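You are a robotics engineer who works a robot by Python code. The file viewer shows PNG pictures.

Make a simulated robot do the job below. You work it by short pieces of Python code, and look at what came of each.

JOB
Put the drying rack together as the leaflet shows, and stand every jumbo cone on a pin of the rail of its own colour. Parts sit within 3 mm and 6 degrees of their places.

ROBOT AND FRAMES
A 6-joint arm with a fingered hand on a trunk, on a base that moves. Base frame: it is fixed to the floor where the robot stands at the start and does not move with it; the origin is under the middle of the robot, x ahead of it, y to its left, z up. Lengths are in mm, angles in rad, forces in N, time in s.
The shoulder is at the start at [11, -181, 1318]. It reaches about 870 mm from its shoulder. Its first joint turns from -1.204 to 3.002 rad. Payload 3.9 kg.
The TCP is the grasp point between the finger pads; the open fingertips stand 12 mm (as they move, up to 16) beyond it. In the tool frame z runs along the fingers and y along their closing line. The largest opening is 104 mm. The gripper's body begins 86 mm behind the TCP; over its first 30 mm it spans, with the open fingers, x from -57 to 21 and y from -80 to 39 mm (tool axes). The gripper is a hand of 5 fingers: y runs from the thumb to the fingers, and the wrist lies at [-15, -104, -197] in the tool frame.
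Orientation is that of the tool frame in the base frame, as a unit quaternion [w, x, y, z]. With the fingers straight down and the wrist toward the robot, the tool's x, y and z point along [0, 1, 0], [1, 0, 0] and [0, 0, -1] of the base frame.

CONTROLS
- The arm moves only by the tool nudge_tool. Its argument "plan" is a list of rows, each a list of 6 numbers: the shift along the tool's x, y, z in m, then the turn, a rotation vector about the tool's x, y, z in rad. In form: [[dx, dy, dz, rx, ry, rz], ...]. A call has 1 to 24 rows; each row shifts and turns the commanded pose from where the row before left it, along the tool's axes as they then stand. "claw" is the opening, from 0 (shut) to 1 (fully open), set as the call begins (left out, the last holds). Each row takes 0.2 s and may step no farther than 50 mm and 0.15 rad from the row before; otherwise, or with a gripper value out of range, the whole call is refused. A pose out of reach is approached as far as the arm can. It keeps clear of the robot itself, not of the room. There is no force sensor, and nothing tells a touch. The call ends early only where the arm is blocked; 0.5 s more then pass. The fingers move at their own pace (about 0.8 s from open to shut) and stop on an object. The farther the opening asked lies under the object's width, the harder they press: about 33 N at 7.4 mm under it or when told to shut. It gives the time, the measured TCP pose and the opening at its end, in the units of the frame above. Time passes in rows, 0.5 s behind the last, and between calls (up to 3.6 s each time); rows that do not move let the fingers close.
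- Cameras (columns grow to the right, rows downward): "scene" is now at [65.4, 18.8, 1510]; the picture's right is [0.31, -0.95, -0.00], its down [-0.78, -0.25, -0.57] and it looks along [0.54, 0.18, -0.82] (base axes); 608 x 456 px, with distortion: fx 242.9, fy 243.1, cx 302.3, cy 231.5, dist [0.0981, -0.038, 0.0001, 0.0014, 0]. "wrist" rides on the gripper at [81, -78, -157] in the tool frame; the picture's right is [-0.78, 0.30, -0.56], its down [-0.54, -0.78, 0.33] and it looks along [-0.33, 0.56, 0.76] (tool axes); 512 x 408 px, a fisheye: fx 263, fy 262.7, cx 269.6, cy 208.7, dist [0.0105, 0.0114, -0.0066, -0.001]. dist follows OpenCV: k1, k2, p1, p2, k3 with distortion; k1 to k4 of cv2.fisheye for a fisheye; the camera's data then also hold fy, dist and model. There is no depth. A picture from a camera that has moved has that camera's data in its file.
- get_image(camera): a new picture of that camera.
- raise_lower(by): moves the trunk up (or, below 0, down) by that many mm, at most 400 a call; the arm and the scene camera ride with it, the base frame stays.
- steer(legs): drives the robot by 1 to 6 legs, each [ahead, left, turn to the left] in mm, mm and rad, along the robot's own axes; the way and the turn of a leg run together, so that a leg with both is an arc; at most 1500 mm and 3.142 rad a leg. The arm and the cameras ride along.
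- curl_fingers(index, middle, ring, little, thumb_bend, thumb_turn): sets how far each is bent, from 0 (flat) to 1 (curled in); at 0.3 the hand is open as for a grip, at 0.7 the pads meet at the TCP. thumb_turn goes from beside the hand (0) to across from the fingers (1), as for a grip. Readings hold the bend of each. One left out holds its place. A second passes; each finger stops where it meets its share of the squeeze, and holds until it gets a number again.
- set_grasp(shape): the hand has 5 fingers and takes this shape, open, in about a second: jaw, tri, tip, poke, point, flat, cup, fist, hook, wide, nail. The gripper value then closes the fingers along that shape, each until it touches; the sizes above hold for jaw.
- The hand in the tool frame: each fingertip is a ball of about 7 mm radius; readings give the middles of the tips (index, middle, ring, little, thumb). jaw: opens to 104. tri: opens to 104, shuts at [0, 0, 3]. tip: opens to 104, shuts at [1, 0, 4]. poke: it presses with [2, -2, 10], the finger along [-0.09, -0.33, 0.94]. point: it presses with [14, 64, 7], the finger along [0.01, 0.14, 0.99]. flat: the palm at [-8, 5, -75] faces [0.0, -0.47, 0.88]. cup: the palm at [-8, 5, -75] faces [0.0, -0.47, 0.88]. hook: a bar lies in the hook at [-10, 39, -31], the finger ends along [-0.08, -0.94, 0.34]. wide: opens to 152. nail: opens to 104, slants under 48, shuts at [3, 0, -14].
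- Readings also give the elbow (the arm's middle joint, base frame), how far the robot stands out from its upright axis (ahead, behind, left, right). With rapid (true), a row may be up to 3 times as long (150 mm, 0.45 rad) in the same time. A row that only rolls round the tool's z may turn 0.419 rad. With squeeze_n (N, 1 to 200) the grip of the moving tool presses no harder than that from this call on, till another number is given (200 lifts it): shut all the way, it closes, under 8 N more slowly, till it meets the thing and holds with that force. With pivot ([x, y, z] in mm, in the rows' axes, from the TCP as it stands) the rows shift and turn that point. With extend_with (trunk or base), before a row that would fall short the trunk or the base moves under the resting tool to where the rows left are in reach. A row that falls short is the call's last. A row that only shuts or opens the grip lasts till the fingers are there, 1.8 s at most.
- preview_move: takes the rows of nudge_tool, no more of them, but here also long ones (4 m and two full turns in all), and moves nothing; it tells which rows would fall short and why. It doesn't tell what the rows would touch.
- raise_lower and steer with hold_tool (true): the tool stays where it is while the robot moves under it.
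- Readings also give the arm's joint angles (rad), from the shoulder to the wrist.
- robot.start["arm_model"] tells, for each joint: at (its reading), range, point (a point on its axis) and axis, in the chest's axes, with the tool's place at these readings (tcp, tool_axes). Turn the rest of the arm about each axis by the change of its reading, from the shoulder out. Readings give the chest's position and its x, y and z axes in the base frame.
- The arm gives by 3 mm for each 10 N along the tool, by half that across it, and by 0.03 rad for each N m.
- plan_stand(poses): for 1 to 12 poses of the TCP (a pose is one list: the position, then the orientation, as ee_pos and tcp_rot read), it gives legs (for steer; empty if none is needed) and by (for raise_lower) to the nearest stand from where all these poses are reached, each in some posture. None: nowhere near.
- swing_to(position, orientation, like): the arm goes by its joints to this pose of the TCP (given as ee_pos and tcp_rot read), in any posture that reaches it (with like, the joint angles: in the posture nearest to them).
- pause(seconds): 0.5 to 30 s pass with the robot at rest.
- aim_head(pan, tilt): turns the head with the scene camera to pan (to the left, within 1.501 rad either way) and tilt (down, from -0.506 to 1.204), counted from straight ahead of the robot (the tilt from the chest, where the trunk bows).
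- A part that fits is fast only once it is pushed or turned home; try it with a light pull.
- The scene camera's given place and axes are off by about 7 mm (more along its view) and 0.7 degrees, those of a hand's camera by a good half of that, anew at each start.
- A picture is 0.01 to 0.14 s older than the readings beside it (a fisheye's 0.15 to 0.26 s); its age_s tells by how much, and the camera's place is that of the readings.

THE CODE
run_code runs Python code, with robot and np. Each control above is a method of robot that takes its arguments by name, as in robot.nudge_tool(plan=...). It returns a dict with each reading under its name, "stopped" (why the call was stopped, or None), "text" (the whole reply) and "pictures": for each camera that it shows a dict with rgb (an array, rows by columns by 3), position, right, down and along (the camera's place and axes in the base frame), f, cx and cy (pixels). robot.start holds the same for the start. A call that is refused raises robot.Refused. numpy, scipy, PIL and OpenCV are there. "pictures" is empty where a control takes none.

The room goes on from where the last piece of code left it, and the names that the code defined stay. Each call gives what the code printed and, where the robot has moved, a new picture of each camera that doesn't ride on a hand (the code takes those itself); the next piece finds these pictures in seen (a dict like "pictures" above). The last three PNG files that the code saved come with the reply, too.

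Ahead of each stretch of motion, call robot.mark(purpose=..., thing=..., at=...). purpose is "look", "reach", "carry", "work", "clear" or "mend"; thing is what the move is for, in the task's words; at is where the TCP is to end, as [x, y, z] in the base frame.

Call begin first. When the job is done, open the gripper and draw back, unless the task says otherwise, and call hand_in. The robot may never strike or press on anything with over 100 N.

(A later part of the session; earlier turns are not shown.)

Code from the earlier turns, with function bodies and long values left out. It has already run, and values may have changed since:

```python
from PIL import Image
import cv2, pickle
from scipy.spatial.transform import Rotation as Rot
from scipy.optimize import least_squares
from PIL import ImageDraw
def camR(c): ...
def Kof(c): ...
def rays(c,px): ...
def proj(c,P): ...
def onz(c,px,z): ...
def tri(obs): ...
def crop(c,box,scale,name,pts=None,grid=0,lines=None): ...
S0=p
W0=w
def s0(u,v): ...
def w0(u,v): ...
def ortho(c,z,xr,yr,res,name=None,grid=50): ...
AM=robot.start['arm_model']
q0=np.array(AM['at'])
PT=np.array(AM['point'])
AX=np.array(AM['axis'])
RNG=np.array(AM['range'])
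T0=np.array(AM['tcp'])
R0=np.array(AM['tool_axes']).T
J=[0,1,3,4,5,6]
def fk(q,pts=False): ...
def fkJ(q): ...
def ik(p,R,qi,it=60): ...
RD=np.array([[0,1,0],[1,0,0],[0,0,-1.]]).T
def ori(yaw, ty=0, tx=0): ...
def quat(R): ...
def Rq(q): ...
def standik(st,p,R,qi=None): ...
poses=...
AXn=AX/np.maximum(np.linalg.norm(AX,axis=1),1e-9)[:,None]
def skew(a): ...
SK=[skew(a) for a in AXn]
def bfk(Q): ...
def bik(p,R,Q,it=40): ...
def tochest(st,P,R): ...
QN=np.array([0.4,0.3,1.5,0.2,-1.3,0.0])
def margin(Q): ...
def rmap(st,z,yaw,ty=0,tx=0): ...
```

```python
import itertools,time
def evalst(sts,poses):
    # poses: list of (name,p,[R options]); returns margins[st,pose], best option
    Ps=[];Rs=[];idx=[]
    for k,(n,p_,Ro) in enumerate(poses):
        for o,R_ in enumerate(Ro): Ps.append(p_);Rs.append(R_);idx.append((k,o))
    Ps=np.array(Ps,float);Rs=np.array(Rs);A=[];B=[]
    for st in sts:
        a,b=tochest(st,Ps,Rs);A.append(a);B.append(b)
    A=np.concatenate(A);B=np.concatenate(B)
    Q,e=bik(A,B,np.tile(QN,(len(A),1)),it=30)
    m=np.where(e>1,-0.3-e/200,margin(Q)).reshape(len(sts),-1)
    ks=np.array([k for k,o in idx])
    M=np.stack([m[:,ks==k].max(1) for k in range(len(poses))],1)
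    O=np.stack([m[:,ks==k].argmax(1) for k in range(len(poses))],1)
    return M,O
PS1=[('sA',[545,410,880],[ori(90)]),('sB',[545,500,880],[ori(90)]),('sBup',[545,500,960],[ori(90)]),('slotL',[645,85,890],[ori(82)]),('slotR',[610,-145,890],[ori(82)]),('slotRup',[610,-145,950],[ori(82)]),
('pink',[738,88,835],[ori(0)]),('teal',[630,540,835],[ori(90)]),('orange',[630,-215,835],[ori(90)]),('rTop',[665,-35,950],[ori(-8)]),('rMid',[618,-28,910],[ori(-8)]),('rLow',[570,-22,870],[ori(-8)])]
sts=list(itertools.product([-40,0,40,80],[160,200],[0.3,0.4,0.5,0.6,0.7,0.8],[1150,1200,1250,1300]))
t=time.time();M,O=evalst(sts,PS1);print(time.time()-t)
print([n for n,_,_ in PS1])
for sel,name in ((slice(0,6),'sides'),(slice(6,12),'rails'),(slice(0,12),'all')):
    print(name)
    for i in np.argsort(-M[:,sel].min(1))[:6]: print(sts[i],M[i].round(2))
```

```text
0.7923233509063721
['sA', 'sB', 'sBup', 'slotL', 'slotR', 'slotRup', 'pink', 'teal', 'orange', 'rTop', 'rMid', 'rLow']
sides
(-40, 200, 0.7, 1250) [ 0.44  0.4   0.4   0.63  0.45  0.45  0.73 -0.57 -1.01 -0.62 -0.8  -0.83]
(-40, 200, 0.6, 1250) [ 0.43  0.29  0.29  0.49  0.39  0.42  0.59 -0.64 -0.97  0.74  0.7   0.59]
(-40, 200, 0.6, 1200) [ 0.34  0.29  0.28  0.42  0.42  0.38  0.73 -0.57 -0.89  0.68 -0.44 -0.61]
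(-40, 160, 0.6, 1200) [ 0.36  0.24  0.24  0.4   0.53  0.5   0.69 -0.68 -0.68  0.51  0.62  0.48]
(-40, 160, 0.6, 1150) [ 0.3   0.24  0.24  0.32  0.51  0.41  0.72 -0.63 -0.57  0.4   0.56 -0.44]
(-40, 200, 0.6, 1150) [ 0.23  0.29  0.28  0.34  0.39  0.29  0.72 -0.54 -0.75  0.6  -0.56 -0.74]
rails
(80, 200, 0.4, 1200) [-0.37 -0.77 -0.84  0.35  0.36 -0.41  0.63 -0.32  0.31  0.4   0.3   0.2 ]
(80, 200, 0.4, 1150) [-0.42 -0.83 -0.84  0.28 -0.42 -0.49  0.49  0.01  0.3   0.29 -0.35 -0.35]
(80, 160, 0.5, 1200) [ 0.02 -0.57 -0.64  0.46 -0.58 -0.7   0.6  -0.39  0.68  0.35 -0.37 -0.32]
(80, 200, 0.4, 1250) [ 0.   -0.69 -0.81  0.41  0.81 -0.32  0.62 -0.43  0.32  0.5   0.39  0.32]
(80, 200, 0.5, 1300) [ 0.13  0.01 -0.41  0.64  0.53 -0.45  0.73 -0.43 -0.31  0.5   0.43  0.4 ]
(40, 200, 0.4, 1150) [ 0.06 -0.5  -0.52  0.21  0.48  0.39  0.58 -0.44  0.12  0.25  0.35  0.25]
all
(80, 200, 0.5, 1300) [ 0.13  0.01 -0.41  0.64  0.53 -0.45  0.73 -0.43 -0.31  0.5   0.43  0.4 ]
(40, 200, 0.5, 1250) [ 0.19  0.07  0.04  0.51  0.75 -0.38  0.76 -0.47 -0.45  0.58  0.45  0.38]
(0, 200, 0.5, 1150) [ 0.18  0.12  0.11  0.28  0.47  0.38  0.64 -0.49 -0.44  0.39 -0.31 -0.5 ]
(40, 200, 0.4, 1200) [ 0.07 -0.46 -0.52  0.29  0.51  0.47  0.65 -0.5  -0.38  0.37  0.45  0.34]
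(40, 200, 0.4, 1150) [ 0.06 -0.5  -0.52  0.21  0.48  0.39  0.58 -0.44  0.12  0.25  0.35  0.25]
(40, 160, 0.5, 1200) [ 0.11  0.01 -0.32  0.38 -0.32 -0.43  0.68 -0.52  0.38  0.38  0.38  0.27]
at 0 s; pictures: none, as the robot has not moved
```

```python
LOG=[];ST={}
def upd(r):
    for k,v in r.items():
        if k not in('pictures','text'): ST[k]=v
    if r.get('stopped'): print('STOPPED',r['stopped'])
    return r
upd(robot.start)
def show():
    print('t',ST['time'],'tcp',ST['ee_pos'],'q',ST['tcp_rot'],'w',ST['grip_width'],'base',ST['robot x, y, heading'],'chest',ST['chest position'],'J',np.array(ST['joint angles'])[J])
PICS={'S0':dict(S0,st=dict(ST)),'W0':dict(W0,st=dict(ST))}
def snap(cam,name):
    r=robot.get_image(camera=cam);c=dict(r['pictures'][cam]);upd(r);c['st']=dict(ST);PICS[name]=c;return c
def leg(x,y,h):
    x0,y0,h0=ST['robot x, y, heading'];d=np.array([[np.cos(h0),np.sin(h0)],[-np.sin(h0),np.cos(h0)]])@np.array([x-x0,y-y0]);th=h-h0
    if abs(th)>1e-4:
        V=np.array([[np.sin(th),-(1-np.cos(th))],[1-np.cos(th),np.sin(th)]])/th;d=np.linalg.solve(V,d)
    return [float(d[0]),float(d[1]),float(th)]
robot.mark(purpose='reach',thing='first side',at=[447,205,1000])
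r=upd(robot.steer(legs=[leg(0,195,0.55)]));print(r['text'])
r=upd(robot.raise_lower(by=-70));print(r['text'])
r=upd(robot.aim_head(pan=-0.55,tilt=0.80));print(r['text'])
S1=snap('scene','S1');W1=snap('wrist','W1')
r=robot.get_image(camera='wrist');print(r['text'],r.keys())
crop(W1,(0,0,512,408),3,'a.png');crop(S1,(130,100,480,330),4.5,'b.png')
```

```text
time: 2.4
ee_pos: [448.9, 196.1, 1065.7]
tcp_rot: [-0.001, 0.493, 0.87, -0.001]
grip_width: 103.7
shape: jaw
bend: [0.3, 0.3, 0.3, 0.3, 0.3, 0.97]
fingertips: [[5.7, 58.3, 3.2], [-10.9, 59.5, 4.1], [-27.3, 59.1, 0.8], [-42.0, 56.7, -19.1], [0.9, -59.3, 1.9]]
joint angles: [-0.627, 2.204, 0.0, 2.513, 0.337, -0.792, 1.983]
elbow: [359.3, -111.3, 1460.9]
trunk travel left (down, up): [-420.0, 37.0]
robot x, y, heading: [1.1, 193.5, 0.547]
stands out: [461.0, 307.0, 295.0, 532.0]
chest position: [-21.4, 175.9, 1317.6]
chest axes: [[0.8579, 0.5138, -0.0052], [-0.5138, 0.8579, 0.0023], [0.0056, 0.0007, 1.0]]
head pan, tilt: [0.314, 0.965]
time: 3.9
ee_pos: [450.1, 195.2, 986.5]
tcp_rot: [-0.005, 0.492, 0.871, -0.011]
grip_width: 103.7
shape: jaw
bend: [0.3, 0.3, 0.3, 0.3, 0.3, 0.97]
fingertips: [[5.7, 58.3, 3.2], [-10.9, 59.5, 4.1], [-27.3, 59.1, 0.8], [-42.0, 56.7, -19.1], [0.9, -59.3, 1.9]]
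joint angles: [-0.611, 2.204, 0.0, 2.517, 0.349, -0.796, 1.972]
elbow: [369.8, -111.8, 1380.5]
trunk travel left (down, up): [-350.0, 107.0]
robot x, y, heading: [1.1, 193.5, 0.547]
stands out: [463.0, 307.0, 295.0, 533.0]
chest position: [-14.2, 178.7, 1244.5]
chest axes: [[0.8574, 0.5135, -0.0327], [-0.5137, 0.858, 0.0031], [0.0296, 0.0141, 0.9995]]
head pan, tilt: [0.314, 0.965]
time: 5.4
ee_pos: [450.5, 196.0, 986.6]
tcp_rot: [-0.006, 0.492, 0.87, -0.012]
grip_width: 103.7
shape: jaw
bend: [0.3, 0.3, 0.3, 0.3, 0.3, 0.97]
fingertips: [[5.7, 58.3, 3.2], [-10.9, 59.5, 4.1], [-27.3, 59.1, 0.8], [-42.0, 56.7, -19.1], [0.9, -59.3, 1.9]]
joint angles: [-0.614, 2.204, 0.0, 2.515, 0.347, -0.794, 1.974]
elbow: [369.8, -111.8, 1380.5]
trunk travel left (down, up): [-350.0, 107.0]
robot x, y, heading: [1.1, 193.5, 0.547]
stands out: [463.0, 307.0, 295.0, 533.0]
chest position: [-13.9, 178.7, 1244.7]
chest axes: [[0.8574, 0.5135, -0.0328], [-0.5137, 0.858, 0.0032], [0.0298, 0.0141, 0.9995]]
head pan, tilt: [-0.548, 0.799]
taken dict_keys(['stopped', 'text', 'taken', 'pictures'])
at 5 s; pictures: scene, a.png, b.png
```

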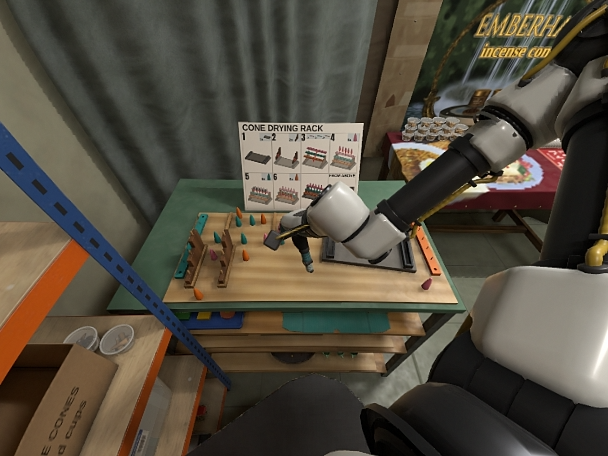

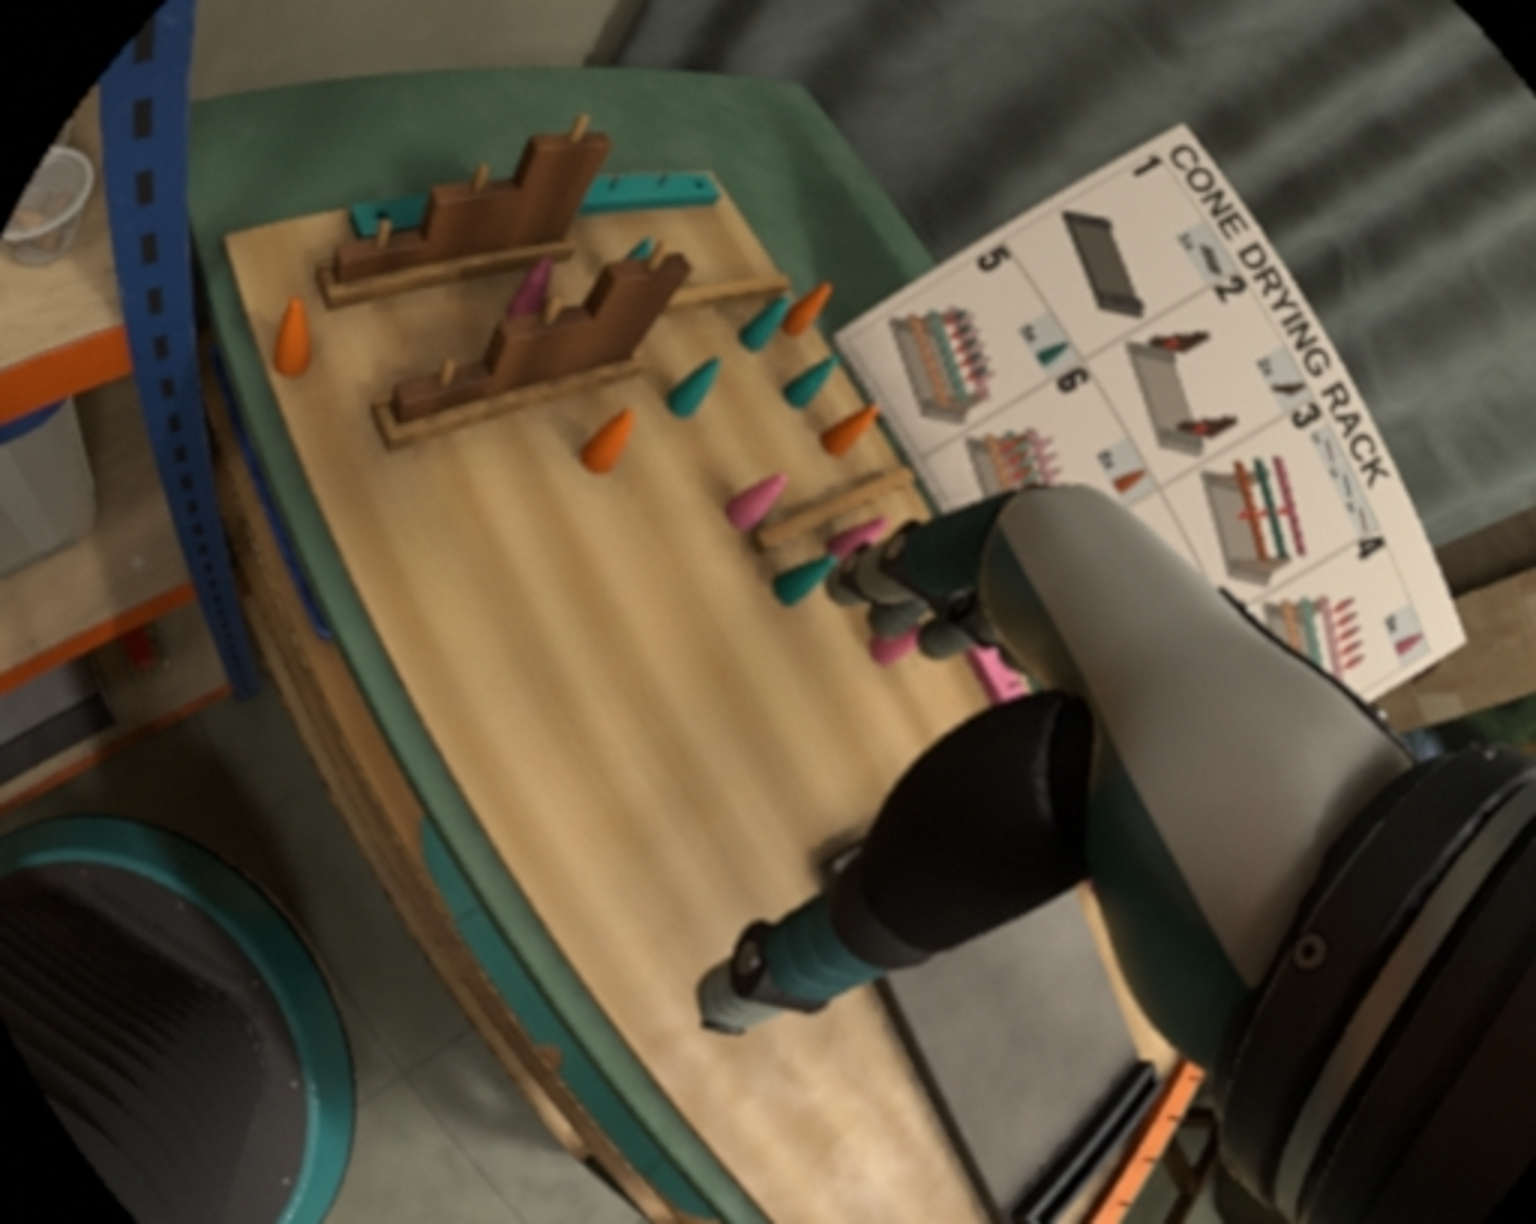

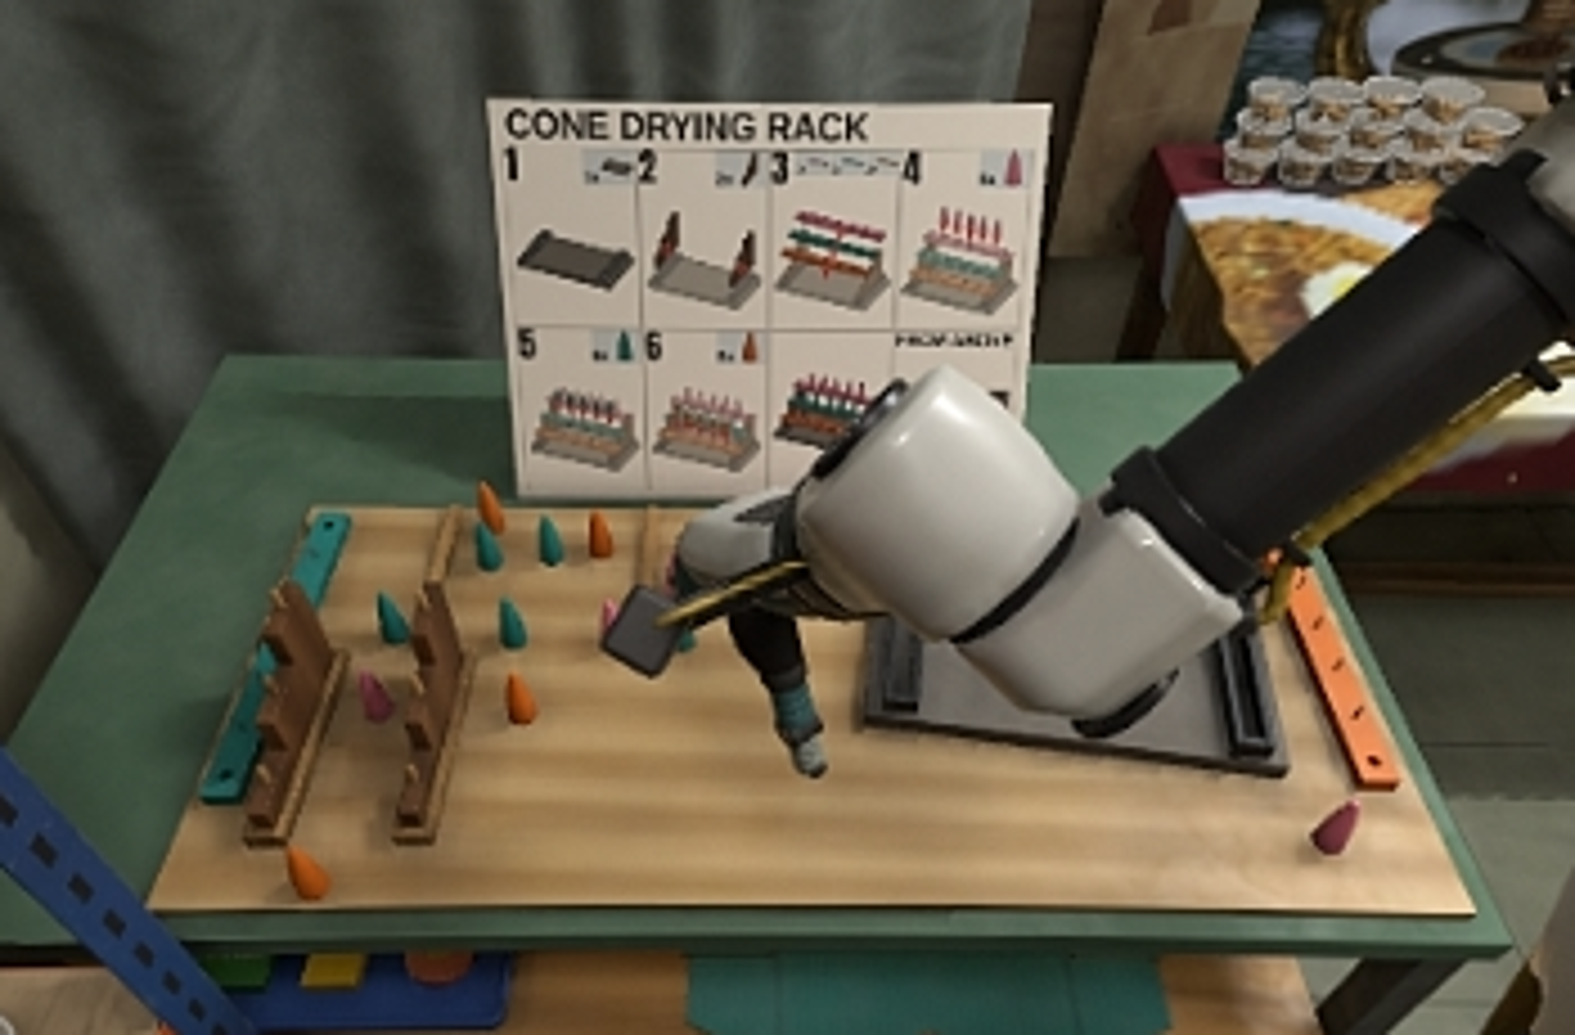

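```python
for n in ('W0','W1'):
    c=PICS[n];Rt=Rq(c['st']['tcp_rot']);pt=np.array(c['st']['ee_pos'])
    print(n,(c['position']-pt)@Rt,Rot.from_matrix(Rt.T@camR(c)).as_rotvec())
im=crop(W1,(270,30,500,240),6,'a.png');im.rotate(60,expand=True,resample=Image.BICUBIC).save('a.png')
crop(W1,(65,25,315,205),6,'b.png',grid=10)
crop(S1,(155,195,305,310),10,'c.png',grid=10)
```

```text
W0 [  82.848  -77.948 -158.046] [-0.676  0.674  2.504]
W1 [  82.161  -76.369 -155.721] [-0.673  0.674  2.509]
at 5 s; pictures: a.png, b.png, c.png
```

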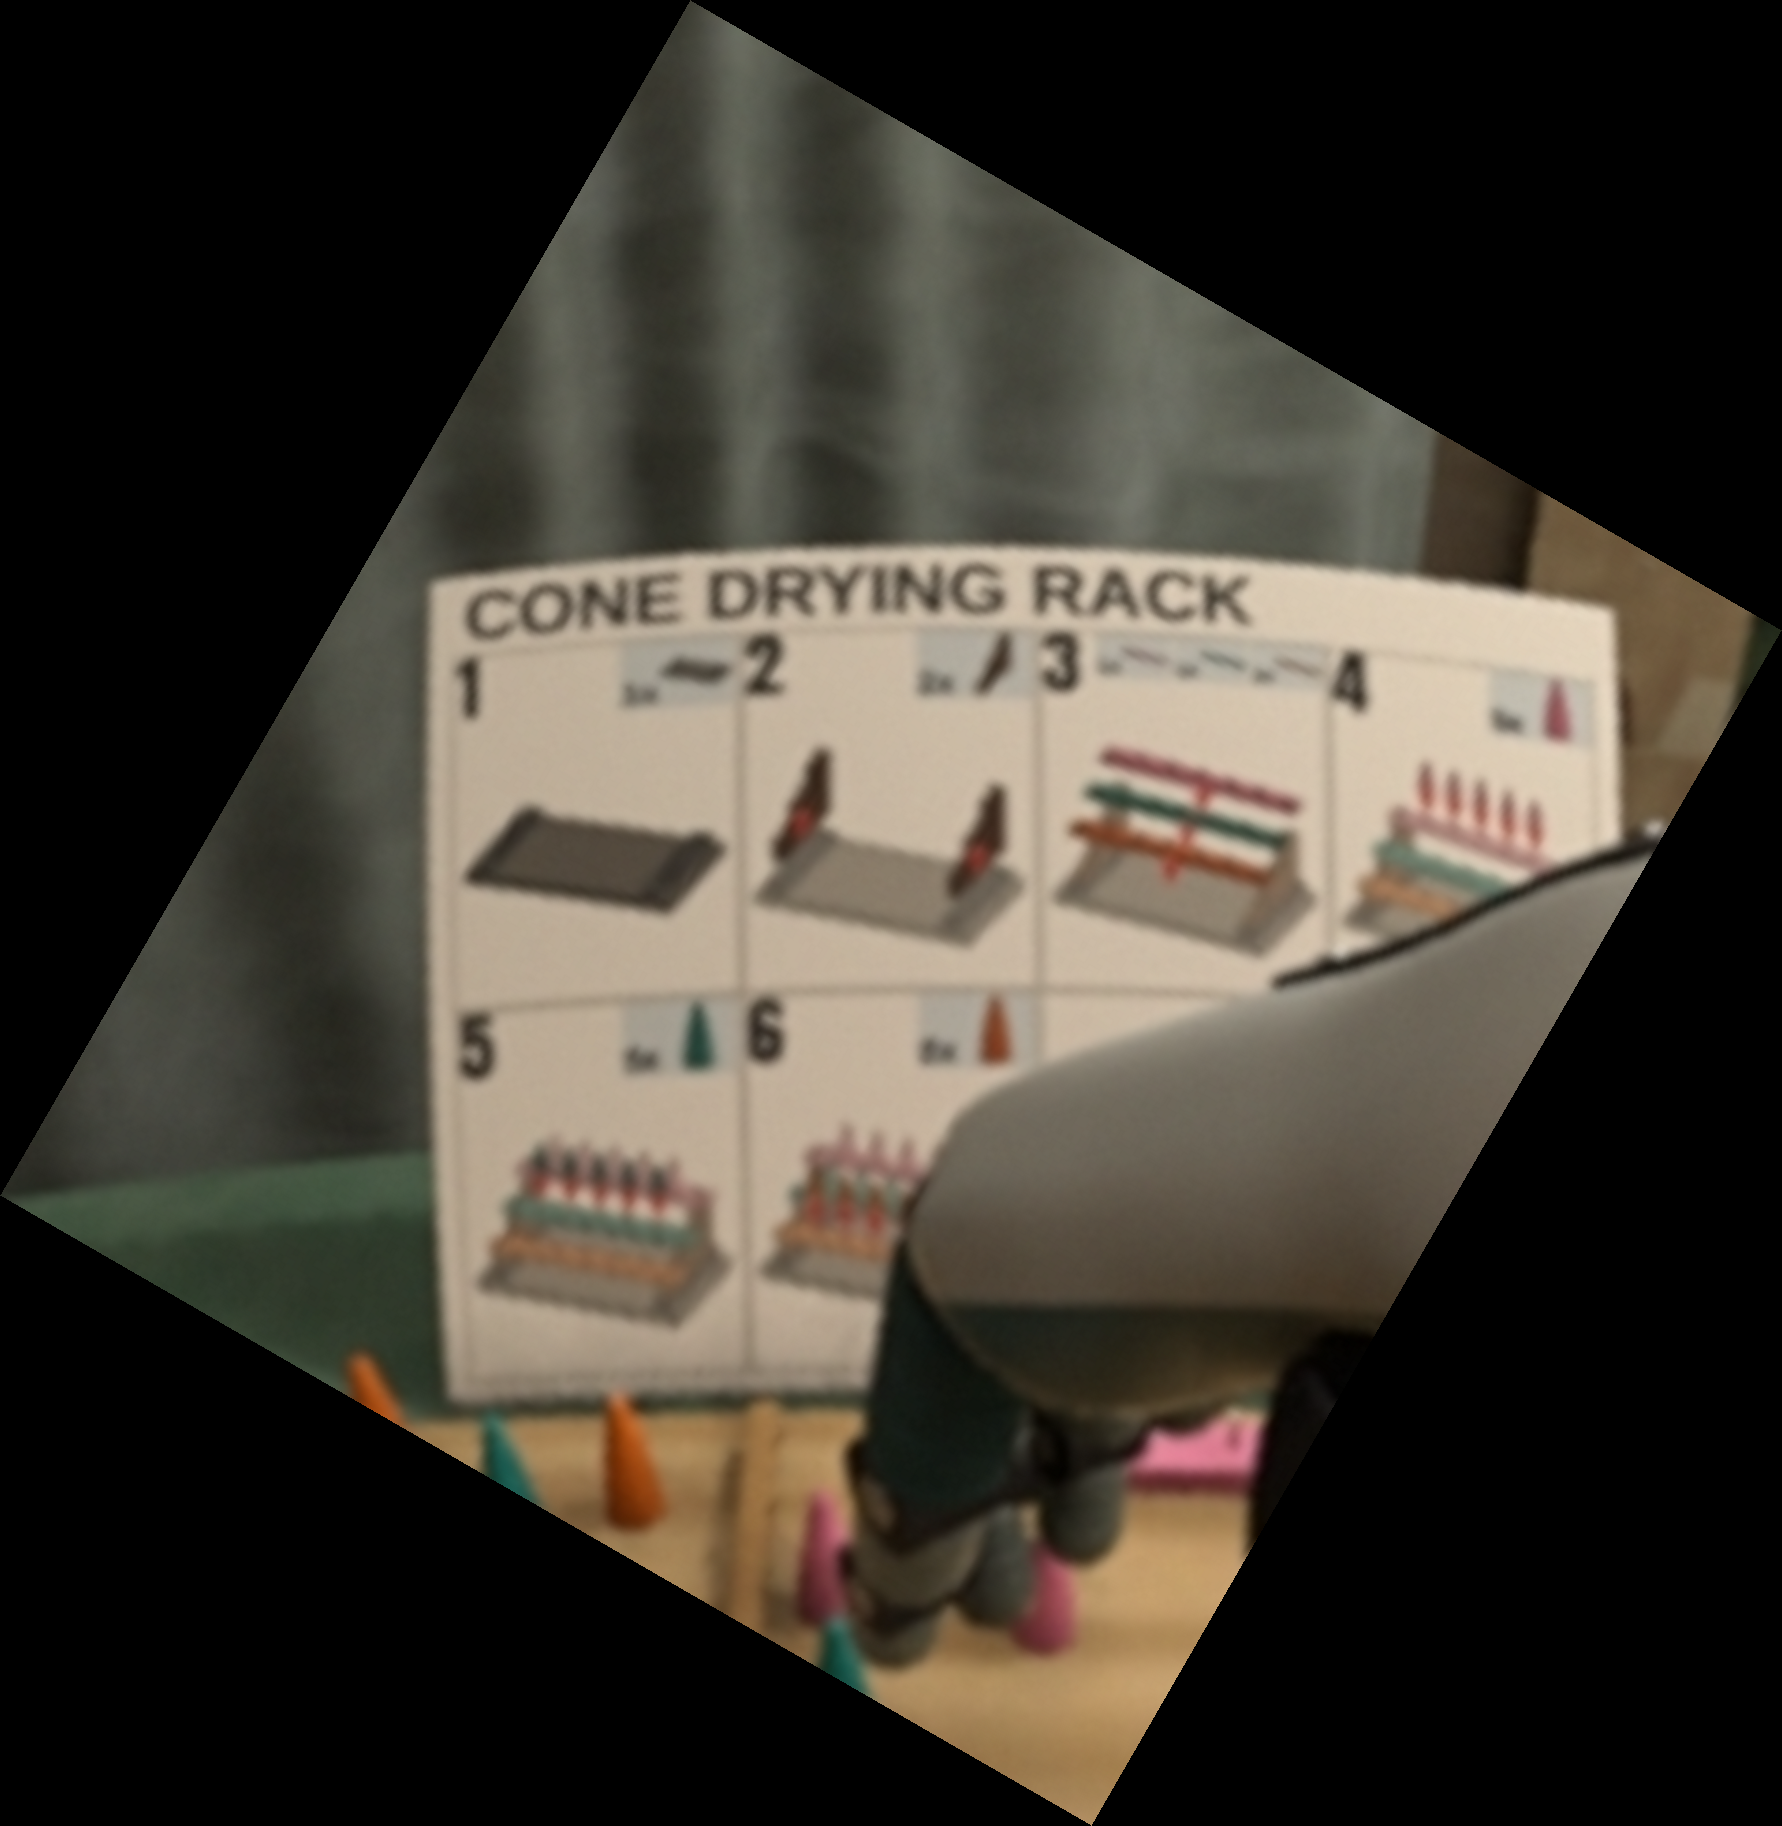

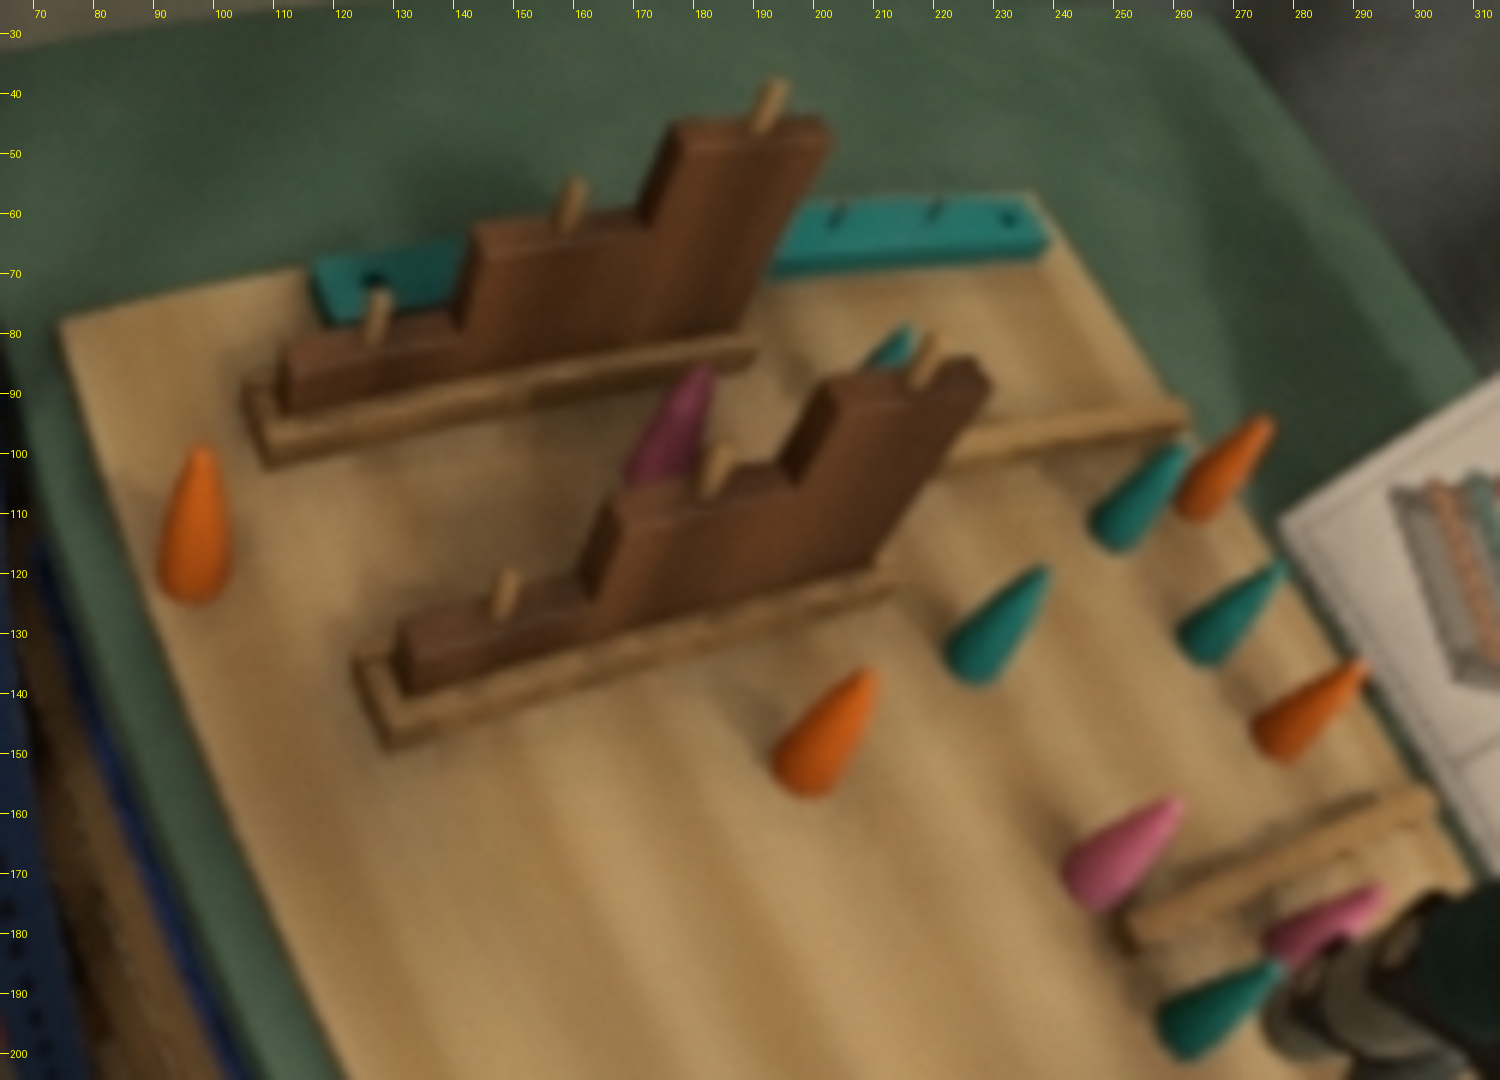

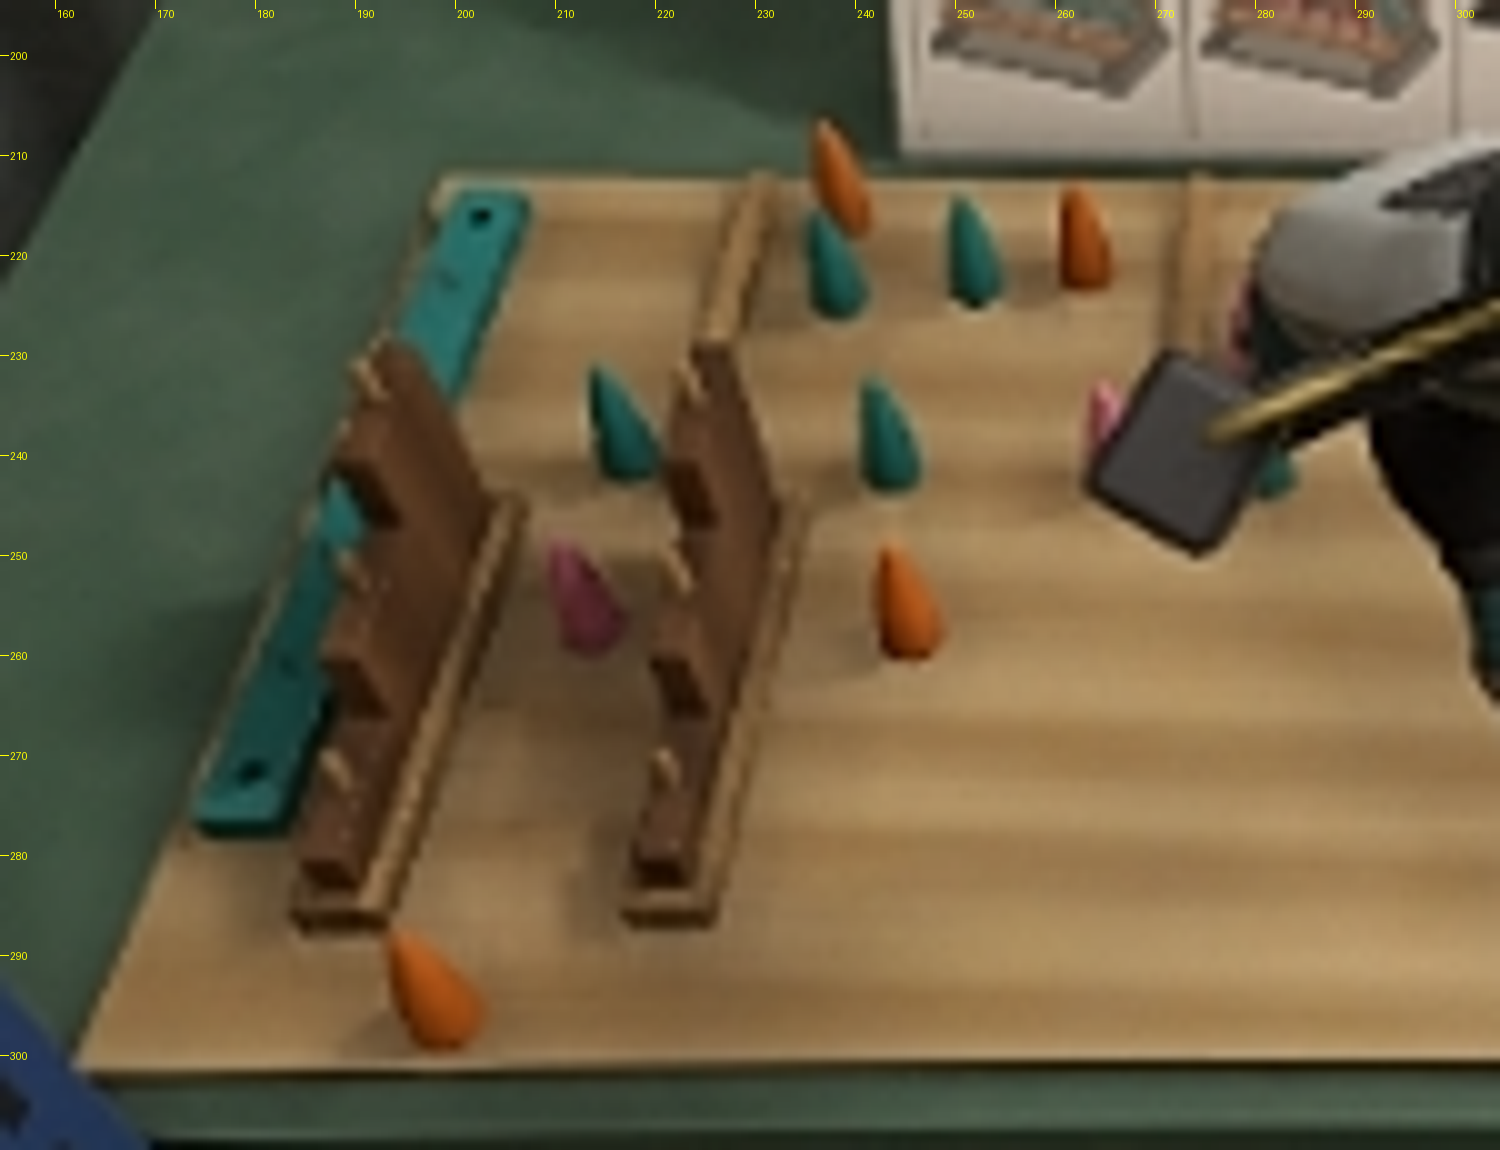

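```python
OBS={}
def addobs(pic,org,sc,d,sig=0.4):
    for k,(u,v) in d.items(): OBS[(pic,k)]=(np.array([org[0]+u/sc-.5,org[1]+v/sc-.5]),sig)
addobs('S0',(170,60),5,dict(bFR=(1294,1182),bFL=(82,829),bBL=(315,508),bBR=(1312,731),tFR=(1321,1222),tBR=(1346,548),tBL=(290,339),lTL=(539,104),lTR=(1146,198),lBL=(503,536),lBR=(1011,648),
 hOn=(1257,1009),hOf=(1281,733),hPr=(1009,688),hPl=(709,618),hTf=(320,526),hTn=(168,734),
 o1=(193,812),p1=(298,672),t1=(337,606),o2=(425,707),t2=(441,637),t3=(445,555),o3=(462,517),t4=(508,562),o4=(556,568),p2=(535,660),p3=(616,626),t5=(601,675),p4=(693,657),o5=(1094,659),p5=(1193,1039),B3=(227,578),B2=(207,658),A2=(330,679),A1=(307,767)))
addobs('W0',(0,0),2,dict(bFR=(387,551),hOn=(411,435),hOf=(502,272),hPr=(360,184),hPl=(208,84),tFR=(394,577),tBR=(573,206),p2=(83,66),t5=(109,85),p3=(142,60),p4=(172,90),o4=(137,27),t4=(113,20),o5=(415,183),p5=(350,444),bBR=(518,283),lBR=(378,165)),0.6)
addobs('W1',(65,25),6,dict(bFL=(58,322),bBL=(1033,191),hTf=(1009,218),hTn=(374,281),o1=(203,450),p1=(705,370),t1=(909,328),o2=(868,672),t2=(1043,570),t3=(1182,445),o3=(1267,420),t4=(1278,565),o4=(1361,663),p2=(1178,800),p3=(1380,888),t5=(1280,963),B1=(381,294),B2=(577,183),B3=(780,83),A1=(511,575),A2=(724,449),A3=(932,339),lBL=(1277,521)))
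addobs('W1',(0,0),3,dict(lTL=(1184,121),lTR=(1468,641),tBL=(797,82)),0.5)
addobs('S1',(155,195),10,dict(bFL=(73,1068),bBL=(441,175),hTf=(481,216),hTn=(252,772),o1=(398,937),p1=(560,545),t1=(597,369),o2=(888,548),t2=(872,378),t3=(818,214),o3=(822,123),t4=(960,200),o4=(1072,190),p2=(1102,384),B1=(329,757),B2=(343,556),B3=(362,363),A1=(663,755),A2=(671,556),A3=(685,366),lBL=(901,152)),0.3)
addobs('S1',(130,100),4.5,dict(lTL=(487,99),lTR=(1053,104),tBL=(226,354),tBR=(1234,364),tFR=(1513,945),bFR=(1476,912),hOn=(1375,762),p5=(1355,803)))
CAL={'scene':np.zeros(6),'wrist':np.zeros(6)};SLK={}
def kind(c): return 'wrist' if c['model']=='fisheye' else 'scene'
def adj(c,d):
    R=camR(c);R2=R@cv2.Rodrigues(np.array(d[3:],float))[0];o=dict(c);o['position']=c['position']+R@d[:3];o['right'],o['down'],o['along']=R2.T;return o
def C(n,slack=True):
    c=PICS[n];return adj(c,CAL[kind(c)]+(SLK.get(n,0) if slack else 0))
SAMEZ=[['bFR','bFL','bBL','bBR'],['tFR','tBR','tBL'],['hOn','hOf','hPr','hPl','hTf','hTn'],['o1','o2','o3','o4','o5','p1','p2','p3','p4','p5','t1','t2','t3','t4','t5'],['A1','B1'],['A2','B2'],['A3','B3'],['lTL','lTR'],['lBL','lBR']]
PTS={}
def ba(sp=0.5,sr=0.002,verbose=True):
    pics=sorted({p for p,k in OBS});names=sorted({k for p,k in OBS if sum(1 for (pp,kk) in OBS if kk==k)>1})
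    X0=[PTS[k] if k in PTS else tri([(C(p),OBS[(p,k)][0]) for p in pics if (p,k) in OBS])[0] for k in names]
    x0=np.r_[CAL['scene'],CAL['wrist'],np.concatenate([SLK.get(p,np.zeros(6)) for p in pics]),np.ravel(X0)]
    n0=12+6*len(pics);ix={k:i for i,k in enumerate(names)}
    per={p:[k for k in names if (p,k) in OBS] for p in pics}
    def f(x,split=False):
        X=x[n0:].reshape(-1,3);r=[];o={}
        for i,p in enumerate(pics):
            c=PICS[p];s_=x[12+6*i:18+6*i];cc=adj(c,(x[:6] if kind(c)=='scene' else x[6:12])+s_)
            e=proj(cc,X[[ix[k] for k in per[p]]])-np.array([OBS[(p,k)][0] for k in per[p]]);o[p]=e
            r.append((e/np.array([OBS[(p,k)][1] for k in per[p]])[:,None]).ravel());r.append(s_/np.array([sp]*3+[sr]*3))
        if split:return o
        r.append(x[:6]/np.array([4,4,6,.008,.008,.008]));r.append(x[6:12]/np.array([2.5,2.5,3.5,.005,.005,.005]))
        for g in SAMEZ:
            z=np.array([X[ix[k],2] for k in g if k in ix])
            if len(z)>1:r.append((z-z.mean())/0.3)
        return np.concatenate(r)
    sol=least_squares(f,x0,loss='soft_l1',f_scale=2,x_scale='jac');x=sol.x
    cov=np.linalg.inv(sol.jac.T@sol.jac);sd=np.sqrt(np.diag(cov))
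    CAL['scene']=x[:6];CAL['wrist']=x[6:12]
    for i,p in enumerate(pics):SLK[p]=x[12+6*i:18+6*i]
    for k in names:PTS[k]=x[n0:].reshape(-1,3)[ix[k]]
    o=f(x,True)
    sc=np.array([1,1,1,1e3,1e3,1e3])
    print('scene',(x[:6]*sc).round(1),(sd[:6]*sc).round(1));print('wrist',(x[6:12]*sc).round(1),(sd[6:12]*sc).round(1))
    for p in pics:print(p,'rms',np.sqrt((o[p]**2).mean()).round(2),(SLK[p]*sc).round(1),[(k,e.round(1)) for k,e in zip(per[p],o[p]) if np.abs(e).max()>1.0])
    if verbose:
        for k in names:print(k,PTS[k].round(1),sd[n0:].reshape(-1,3)[ix[k]].round(1))
ba()
```

```text
scene [  1.7  -0.5   9.5 -10.5  -2.8   1.5] [2.3 2.5 3.1 3.8 3.3 3.1]
wrist [-0.5 -0.1 -4.2  2.5  3.9  6.6] [1.8 2.  3.6 3.2 3.3 3.1]
S0 rms 0.28 [ 0.1 -0.1  0.1  0.   0.4  0.4] [('A2', array([-0.1,  1.5]))]
S1 rms 0.16 [-0.1  0.1 -0.  -0.6 -0.6 -0.3] []
W0 rms 0.35 [ 0.1 -0.1 -0.1  0.2 -0.2  2.3] []
W1 rms 0.22 [-0.1  0.1  0.   0.2  0.8 -1.2] []
A1 [483.7 409.2 855. ] [3.7 2.9 4.6]
A2 [531.2 410.4 884. ] [3.9 3.1 4.5]
A3 [572.9 408.1 916.4] [4.2 3.1 4.4]
B1 [484.4 500.2 855. ] [3.7 3.5 4.6]
B2 [531.1 501.  884. ] [4.  3.6 4.5]
B3 [575.7 498.5 916.4] [4.3 3.7 4.4]
bBL [766.2 559.5 808.7] [6.1 4.5 4.7]
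bBR [ 759.1 -240.4  808.8] [5.8 3.4 4.7]
bFL [415.8 559.9 808.8] [3.6 3.7 4.7]
bFR [ 413.3 -240.5  808.7] [3.4 2.6 4.7]
hOf [ 741.6 -215.7  821.1] [5.5 3.2 4.7]
hOn [ 511.1 -213.   821.1] [3.8 2.7 4.7]
hPl [730.1 201.1 821.1] [5.3 3.2 4.7]
hPr [727.3 -29.4 821.1] [5.3 2.8 4.7]
hTf [732.  533.9 821.1] [5.6 4.2 4.7]
hTn [500.8 537.7 821.1] [3.9 3.7 4.7]
lBL [780.5 395.5 807.5] [7.7 4.  6.4]
lBR [783.2 -24.4 807.5] [7.2 3.  6.4]
lTL [ 931.1  395.2 1067.7] [6.6 3.9 4.2]
lTR [ 927.9  -24.4 1067.7] [5.9 3.3 4.2]
o1 [428.4 465.1 854.3] [3.3 3.  4.2]
o2 [556.4 358.6 854.3] [3.9 2.7 4.2]
o3 [744.9 409.8 854.3] [5.3 3.4 4.2]
o4 [714.7 319.3 854.3] [4.9 3.  4.2]
o5 [740.7 -79.5 854.3] [5.2 2.9 4.2]
p1 [558.7 456.3 854.3] [4.  3.2 4.2]
p2 [621.8 300.4 854.3] [4.3 2.7 4.2]
p3 [670.9 255.9 854.3] [4.6 2.7 4.2]
p4 [659.2 192.1 854.3] [4.6 2.8 4.2]
p5 [ 459.7 -168.9  854.3] [3.4 2.4 4.2]
t1 [628.5 461.  854.3] [4.5 3.4 4.2]
t2 [623.4 373.8 854.3] [4.3 3.  4.2]
t3 [700.4 404.6 854.3] [4.9 3.3 4.2]
t4 [707.4 357.1 854.3] [4.9 3.1 4.2]
t5 [622.  250.3 854.3] [4.2 2.6 4.2]
tBL [977.9 697.1 800.4] [8.9 6.6 5.4]
tBR [ 974.3 -260.2  800.4] [7.9 4.1 5.4]
tFR [ 397.7 -257.9  800.4] [3.4 2.7 5.3]
at 5 s; pictures: none, as the robot has not moved
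```

```python
def chest(): return np.array(ST['chest position']),np.array(ST['chest axes']).T
def tcp(): return np.array(ST['ee_pos'],float),Rq(ST['tcp_rot'])
def qnow(): return np.array(ST['joint angles'])[J]
def wik(P,R,Q,it=40):
    pc,Rc=chest();P=np.array(P,float).reshape(-1,3);R=np.array(R).reshape(-1,3,3);Q=np.array(Q,float).reshape(-1,6)
    n=max(len(P),len(R),len(Q));P=np.broadcast_to(P,(n,3));R=np.broadcast_to(R,(n,3,3));Q=np.broadcast_to(Q,(n,6)).copy()
    return bik((P-pc)@Rc,Rc.T@R,Q,it)
def wfk(Q):
    pc,Rc=chest();p_,R_,_,P=bfk(np.array(Q,float).reshape(-1,6));return p_@Rc.T+pc,Rc@R_,P@Rc.T+pc
def allsol(p_,R_,n=200):
    rs=np.random.RandomState(0);Q=RNG[J,0]+rs.rand(n,6)*(RNG[J,1]-RNG[J,0]);Q,e=wik(p_,R_,Q,60);out=[]
    for q in Q[e<0.5]:
        if not any(np.abs(q-o).max()<0.05 for o in out):out.append(q)
    return out
print(wfk(qnow())[0],ST['ee_pos'])
for n,p_,yw in (('preA',[568,409,980],90),('A',[568,409,882],90),('B',[568,500,882],90),('slotL',[678,80,900],82),('slotR',[646,-148,900],82),('here',[450,196,987],31),('mid',[520,300,1000],60)):
    print(n)
    for q in allsol(p_,ori(yw)):print('   ',q.round(2),wfk(q)[2][0,2].round())
qt=wik([540,380,1000],ori(85),QN)[0][0]
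for s_ in np.linspace(0,1,11):
    p_,R_,P=wfk(qnow()*(1-s_)+qt*s_);print(round(s_,1),p_[0].round(),R_[0][:,2].round(2),P[0,2].round(),P[0,4].round())
```

```text
[[448.92  197.745 986.568]] [450.5, 196.0, 986.6]
preA
    [ 0.84 -0.08  1.43  0.49 -1.82 -0.76] [ 321.  202. 1039.]
    [ 0.86  0.16  1.17 -2.46  1.66  2.2 ] [ 362.  137. 1046.]
A
    [ 0.73 -0.07  1.3   0.48 -1.61 -0.88] [ 300.  188. 1010.]
    [ 0.75  0.15  1.04 -2.46  1.46  2.06] [ 340.  128. 1017.]
B
    [ 0.93 -0.2   0.91  0.37 -1.4  -0.89] [ 310.  244. 1065.]
    [ 0.95 -0.01  0.68 -2.58  1.28  2.04] [ 351.  194. 1068.]
slotL
    [ 0.64  0.71  1.22  1.17 -1.58 -1.03] [ 366.  -51. 1055.]
    [ 0.7   0.77  0.77 -1.92  1.5   1.71] [ 376.  -63. 1077.]
slotR
    [ 0.53  1.09  0.85  1.54 -1.61 -1.47] [ 347. -154. 1125.]
    [ 0.74  1.07  0.26 -1.8   1.63  1.17] [ 368. -137. 1142.]
here
    [ 0.23  0.87  2.31 -2.38  1.64 -2.6 ] [ 302. -134. 1041.]
mid
    [ 0.55 -0.01  2.04  0.31 -1.96 -0.3 ] [272. 146. 971.]
    [ 0.56  0.42  1.83 -2.41  1.71  2.88] [333.  22. 998.]
0.0 [449. 198. 987.] [-0.02 -0.02 -1.  ] [ 370. -109. 1383.] [ 371.  134. 1186.]
0.1 [ 529.  165. 1029.] [ 0.19 -0.01 -0.98] [ 344. -168. 1344.] [ 407.  106. 1207.]
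0.2 [ 587.  116. 1059.] [ 0.32 -0.06 -0.95] [ 320. -207. 1288.] [ 437.   75. 1220.]
0.3 [ 623.   67. 1069.] [ 0.36 -0.13 -0.92] [ 302. -224. 1221.] [ 461.   46. 1222.]
0.4 [ 641.   31. 1055.] [ 0.33 -0.18 -0.93] [ 292. -215. 1151.] [ 482.   26. 1213.]
0.5 [ 646.   21. 1025.] [ 0.24 -0.19 -0.95] [ 290. -183. 1085.] [ 502.   19. 1196.]
0.6 [643.  44. 989.] [ 0.14 -0.18 -0.97] [ 295. -129. 1031.] [ 521.   32. 1177.]
0.7 [633. 100. 960.] [ 0.05 -0.14 -0.99] [304. -58. 995.] [ 539.   66. 1161.]
0.8 [615. 182. 949.] [-0.02 -0.1  -0.99] [311.  24. 980.] [ 552.  120. 1155.]
0.9 [585. 279. 962.] [-0.03 -0.06 -1.  ] [313. 109. 988.] [ 557.  192. 1166.]
1.0 [ 540.  380. 1000.] [-0.  0. -1.] [ 304.  192. 1016.] [ 546.  275. 1197.]
at 5 s; pictures: none, as the robot has not moved
```

```python
CMD={}
def q7(q): return [float(v) for v in (q[0],q[1],0,q[2],q[3],q[4],q[5])]
def swing(p_,R_,like):
    r=upd(robot.swing_to(position=[float(v) for v in p_],orientation=[float(v) for v in quat(R_)],like=q7(like)))
    CMD['p']=np.array(p_,float);CMD['R']=R_;return r
qm=wik([640,20,1030],ori(55,0,0),QN)[0][0];print(qm)
for s_ in np.linspace(0,1,6):
    p_,R_,P=wfk(qnow()*(1-s_)+qm*s_);print(round(s_,1),p_[0].round(),R_[0][:,2].round(2),P[0,2].round())
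robot.mark(purpose='reach',thing='first side',at=[640,20,1030])
r=upd(robot.set_grasp(shape='tri'));print(r['fingertips'],r['bend'])
r=swing([640,20,1030],ori(55),qm);show()
W2=snap('wrist','W2');S2=snap('scene','S2')
crop(W2,(0,0,512,408),3,'a.png')
```

```text
[ 0.164  1.392  1.782  1.564 -1.106 -0.231]
0.0 [449. 198. 987.] [-0.02 -0.02 -1.  ] [ 370. -109. 1383.]
0.2 [ 542.  140. 1019.] [ 0.1  -0.14 -0.99] [ 346. -156. 1363.]
0.4 [ 599.   76. 1041.] [ 0.11 -0.22 -0.97] [ 326. -192. 1330.]
0.6 [ 625.   27. 1047.] [ 0.05 -0.23 -0.97] [ 312. -214. 1287.]
0.8 [ 635.    7. 1039.] [ 0.   -0.16 -0.99] [ 306. -222. 1238.]
1.0 [ 640.   20. 1030.] [-0. -0. -1.] [ 310. -213. 1190.]
[[9.6, 57.8, 3.1], [-8.4, 57.9, 3.7], [-25.4, -8.4, -51.4], [-35.7, -8.7, -56.6], [0.9, -59.3, 1.9]] [0.31, 0.3, 0.92, 0.92, 0.3, 0.97]
t 10.6 tcp [640.3, 20.8, 1029.9] q [0.001, 0.3, 0.954, -0.002] w 102.1 base [1.1, 193.5, 0.547] chest [-13.7, 177.8, 1247.1] J [ 0.171  1.382  1.798  1.541 -1.119 -0.213]
at 11 s; pictures: scene, a.png
```

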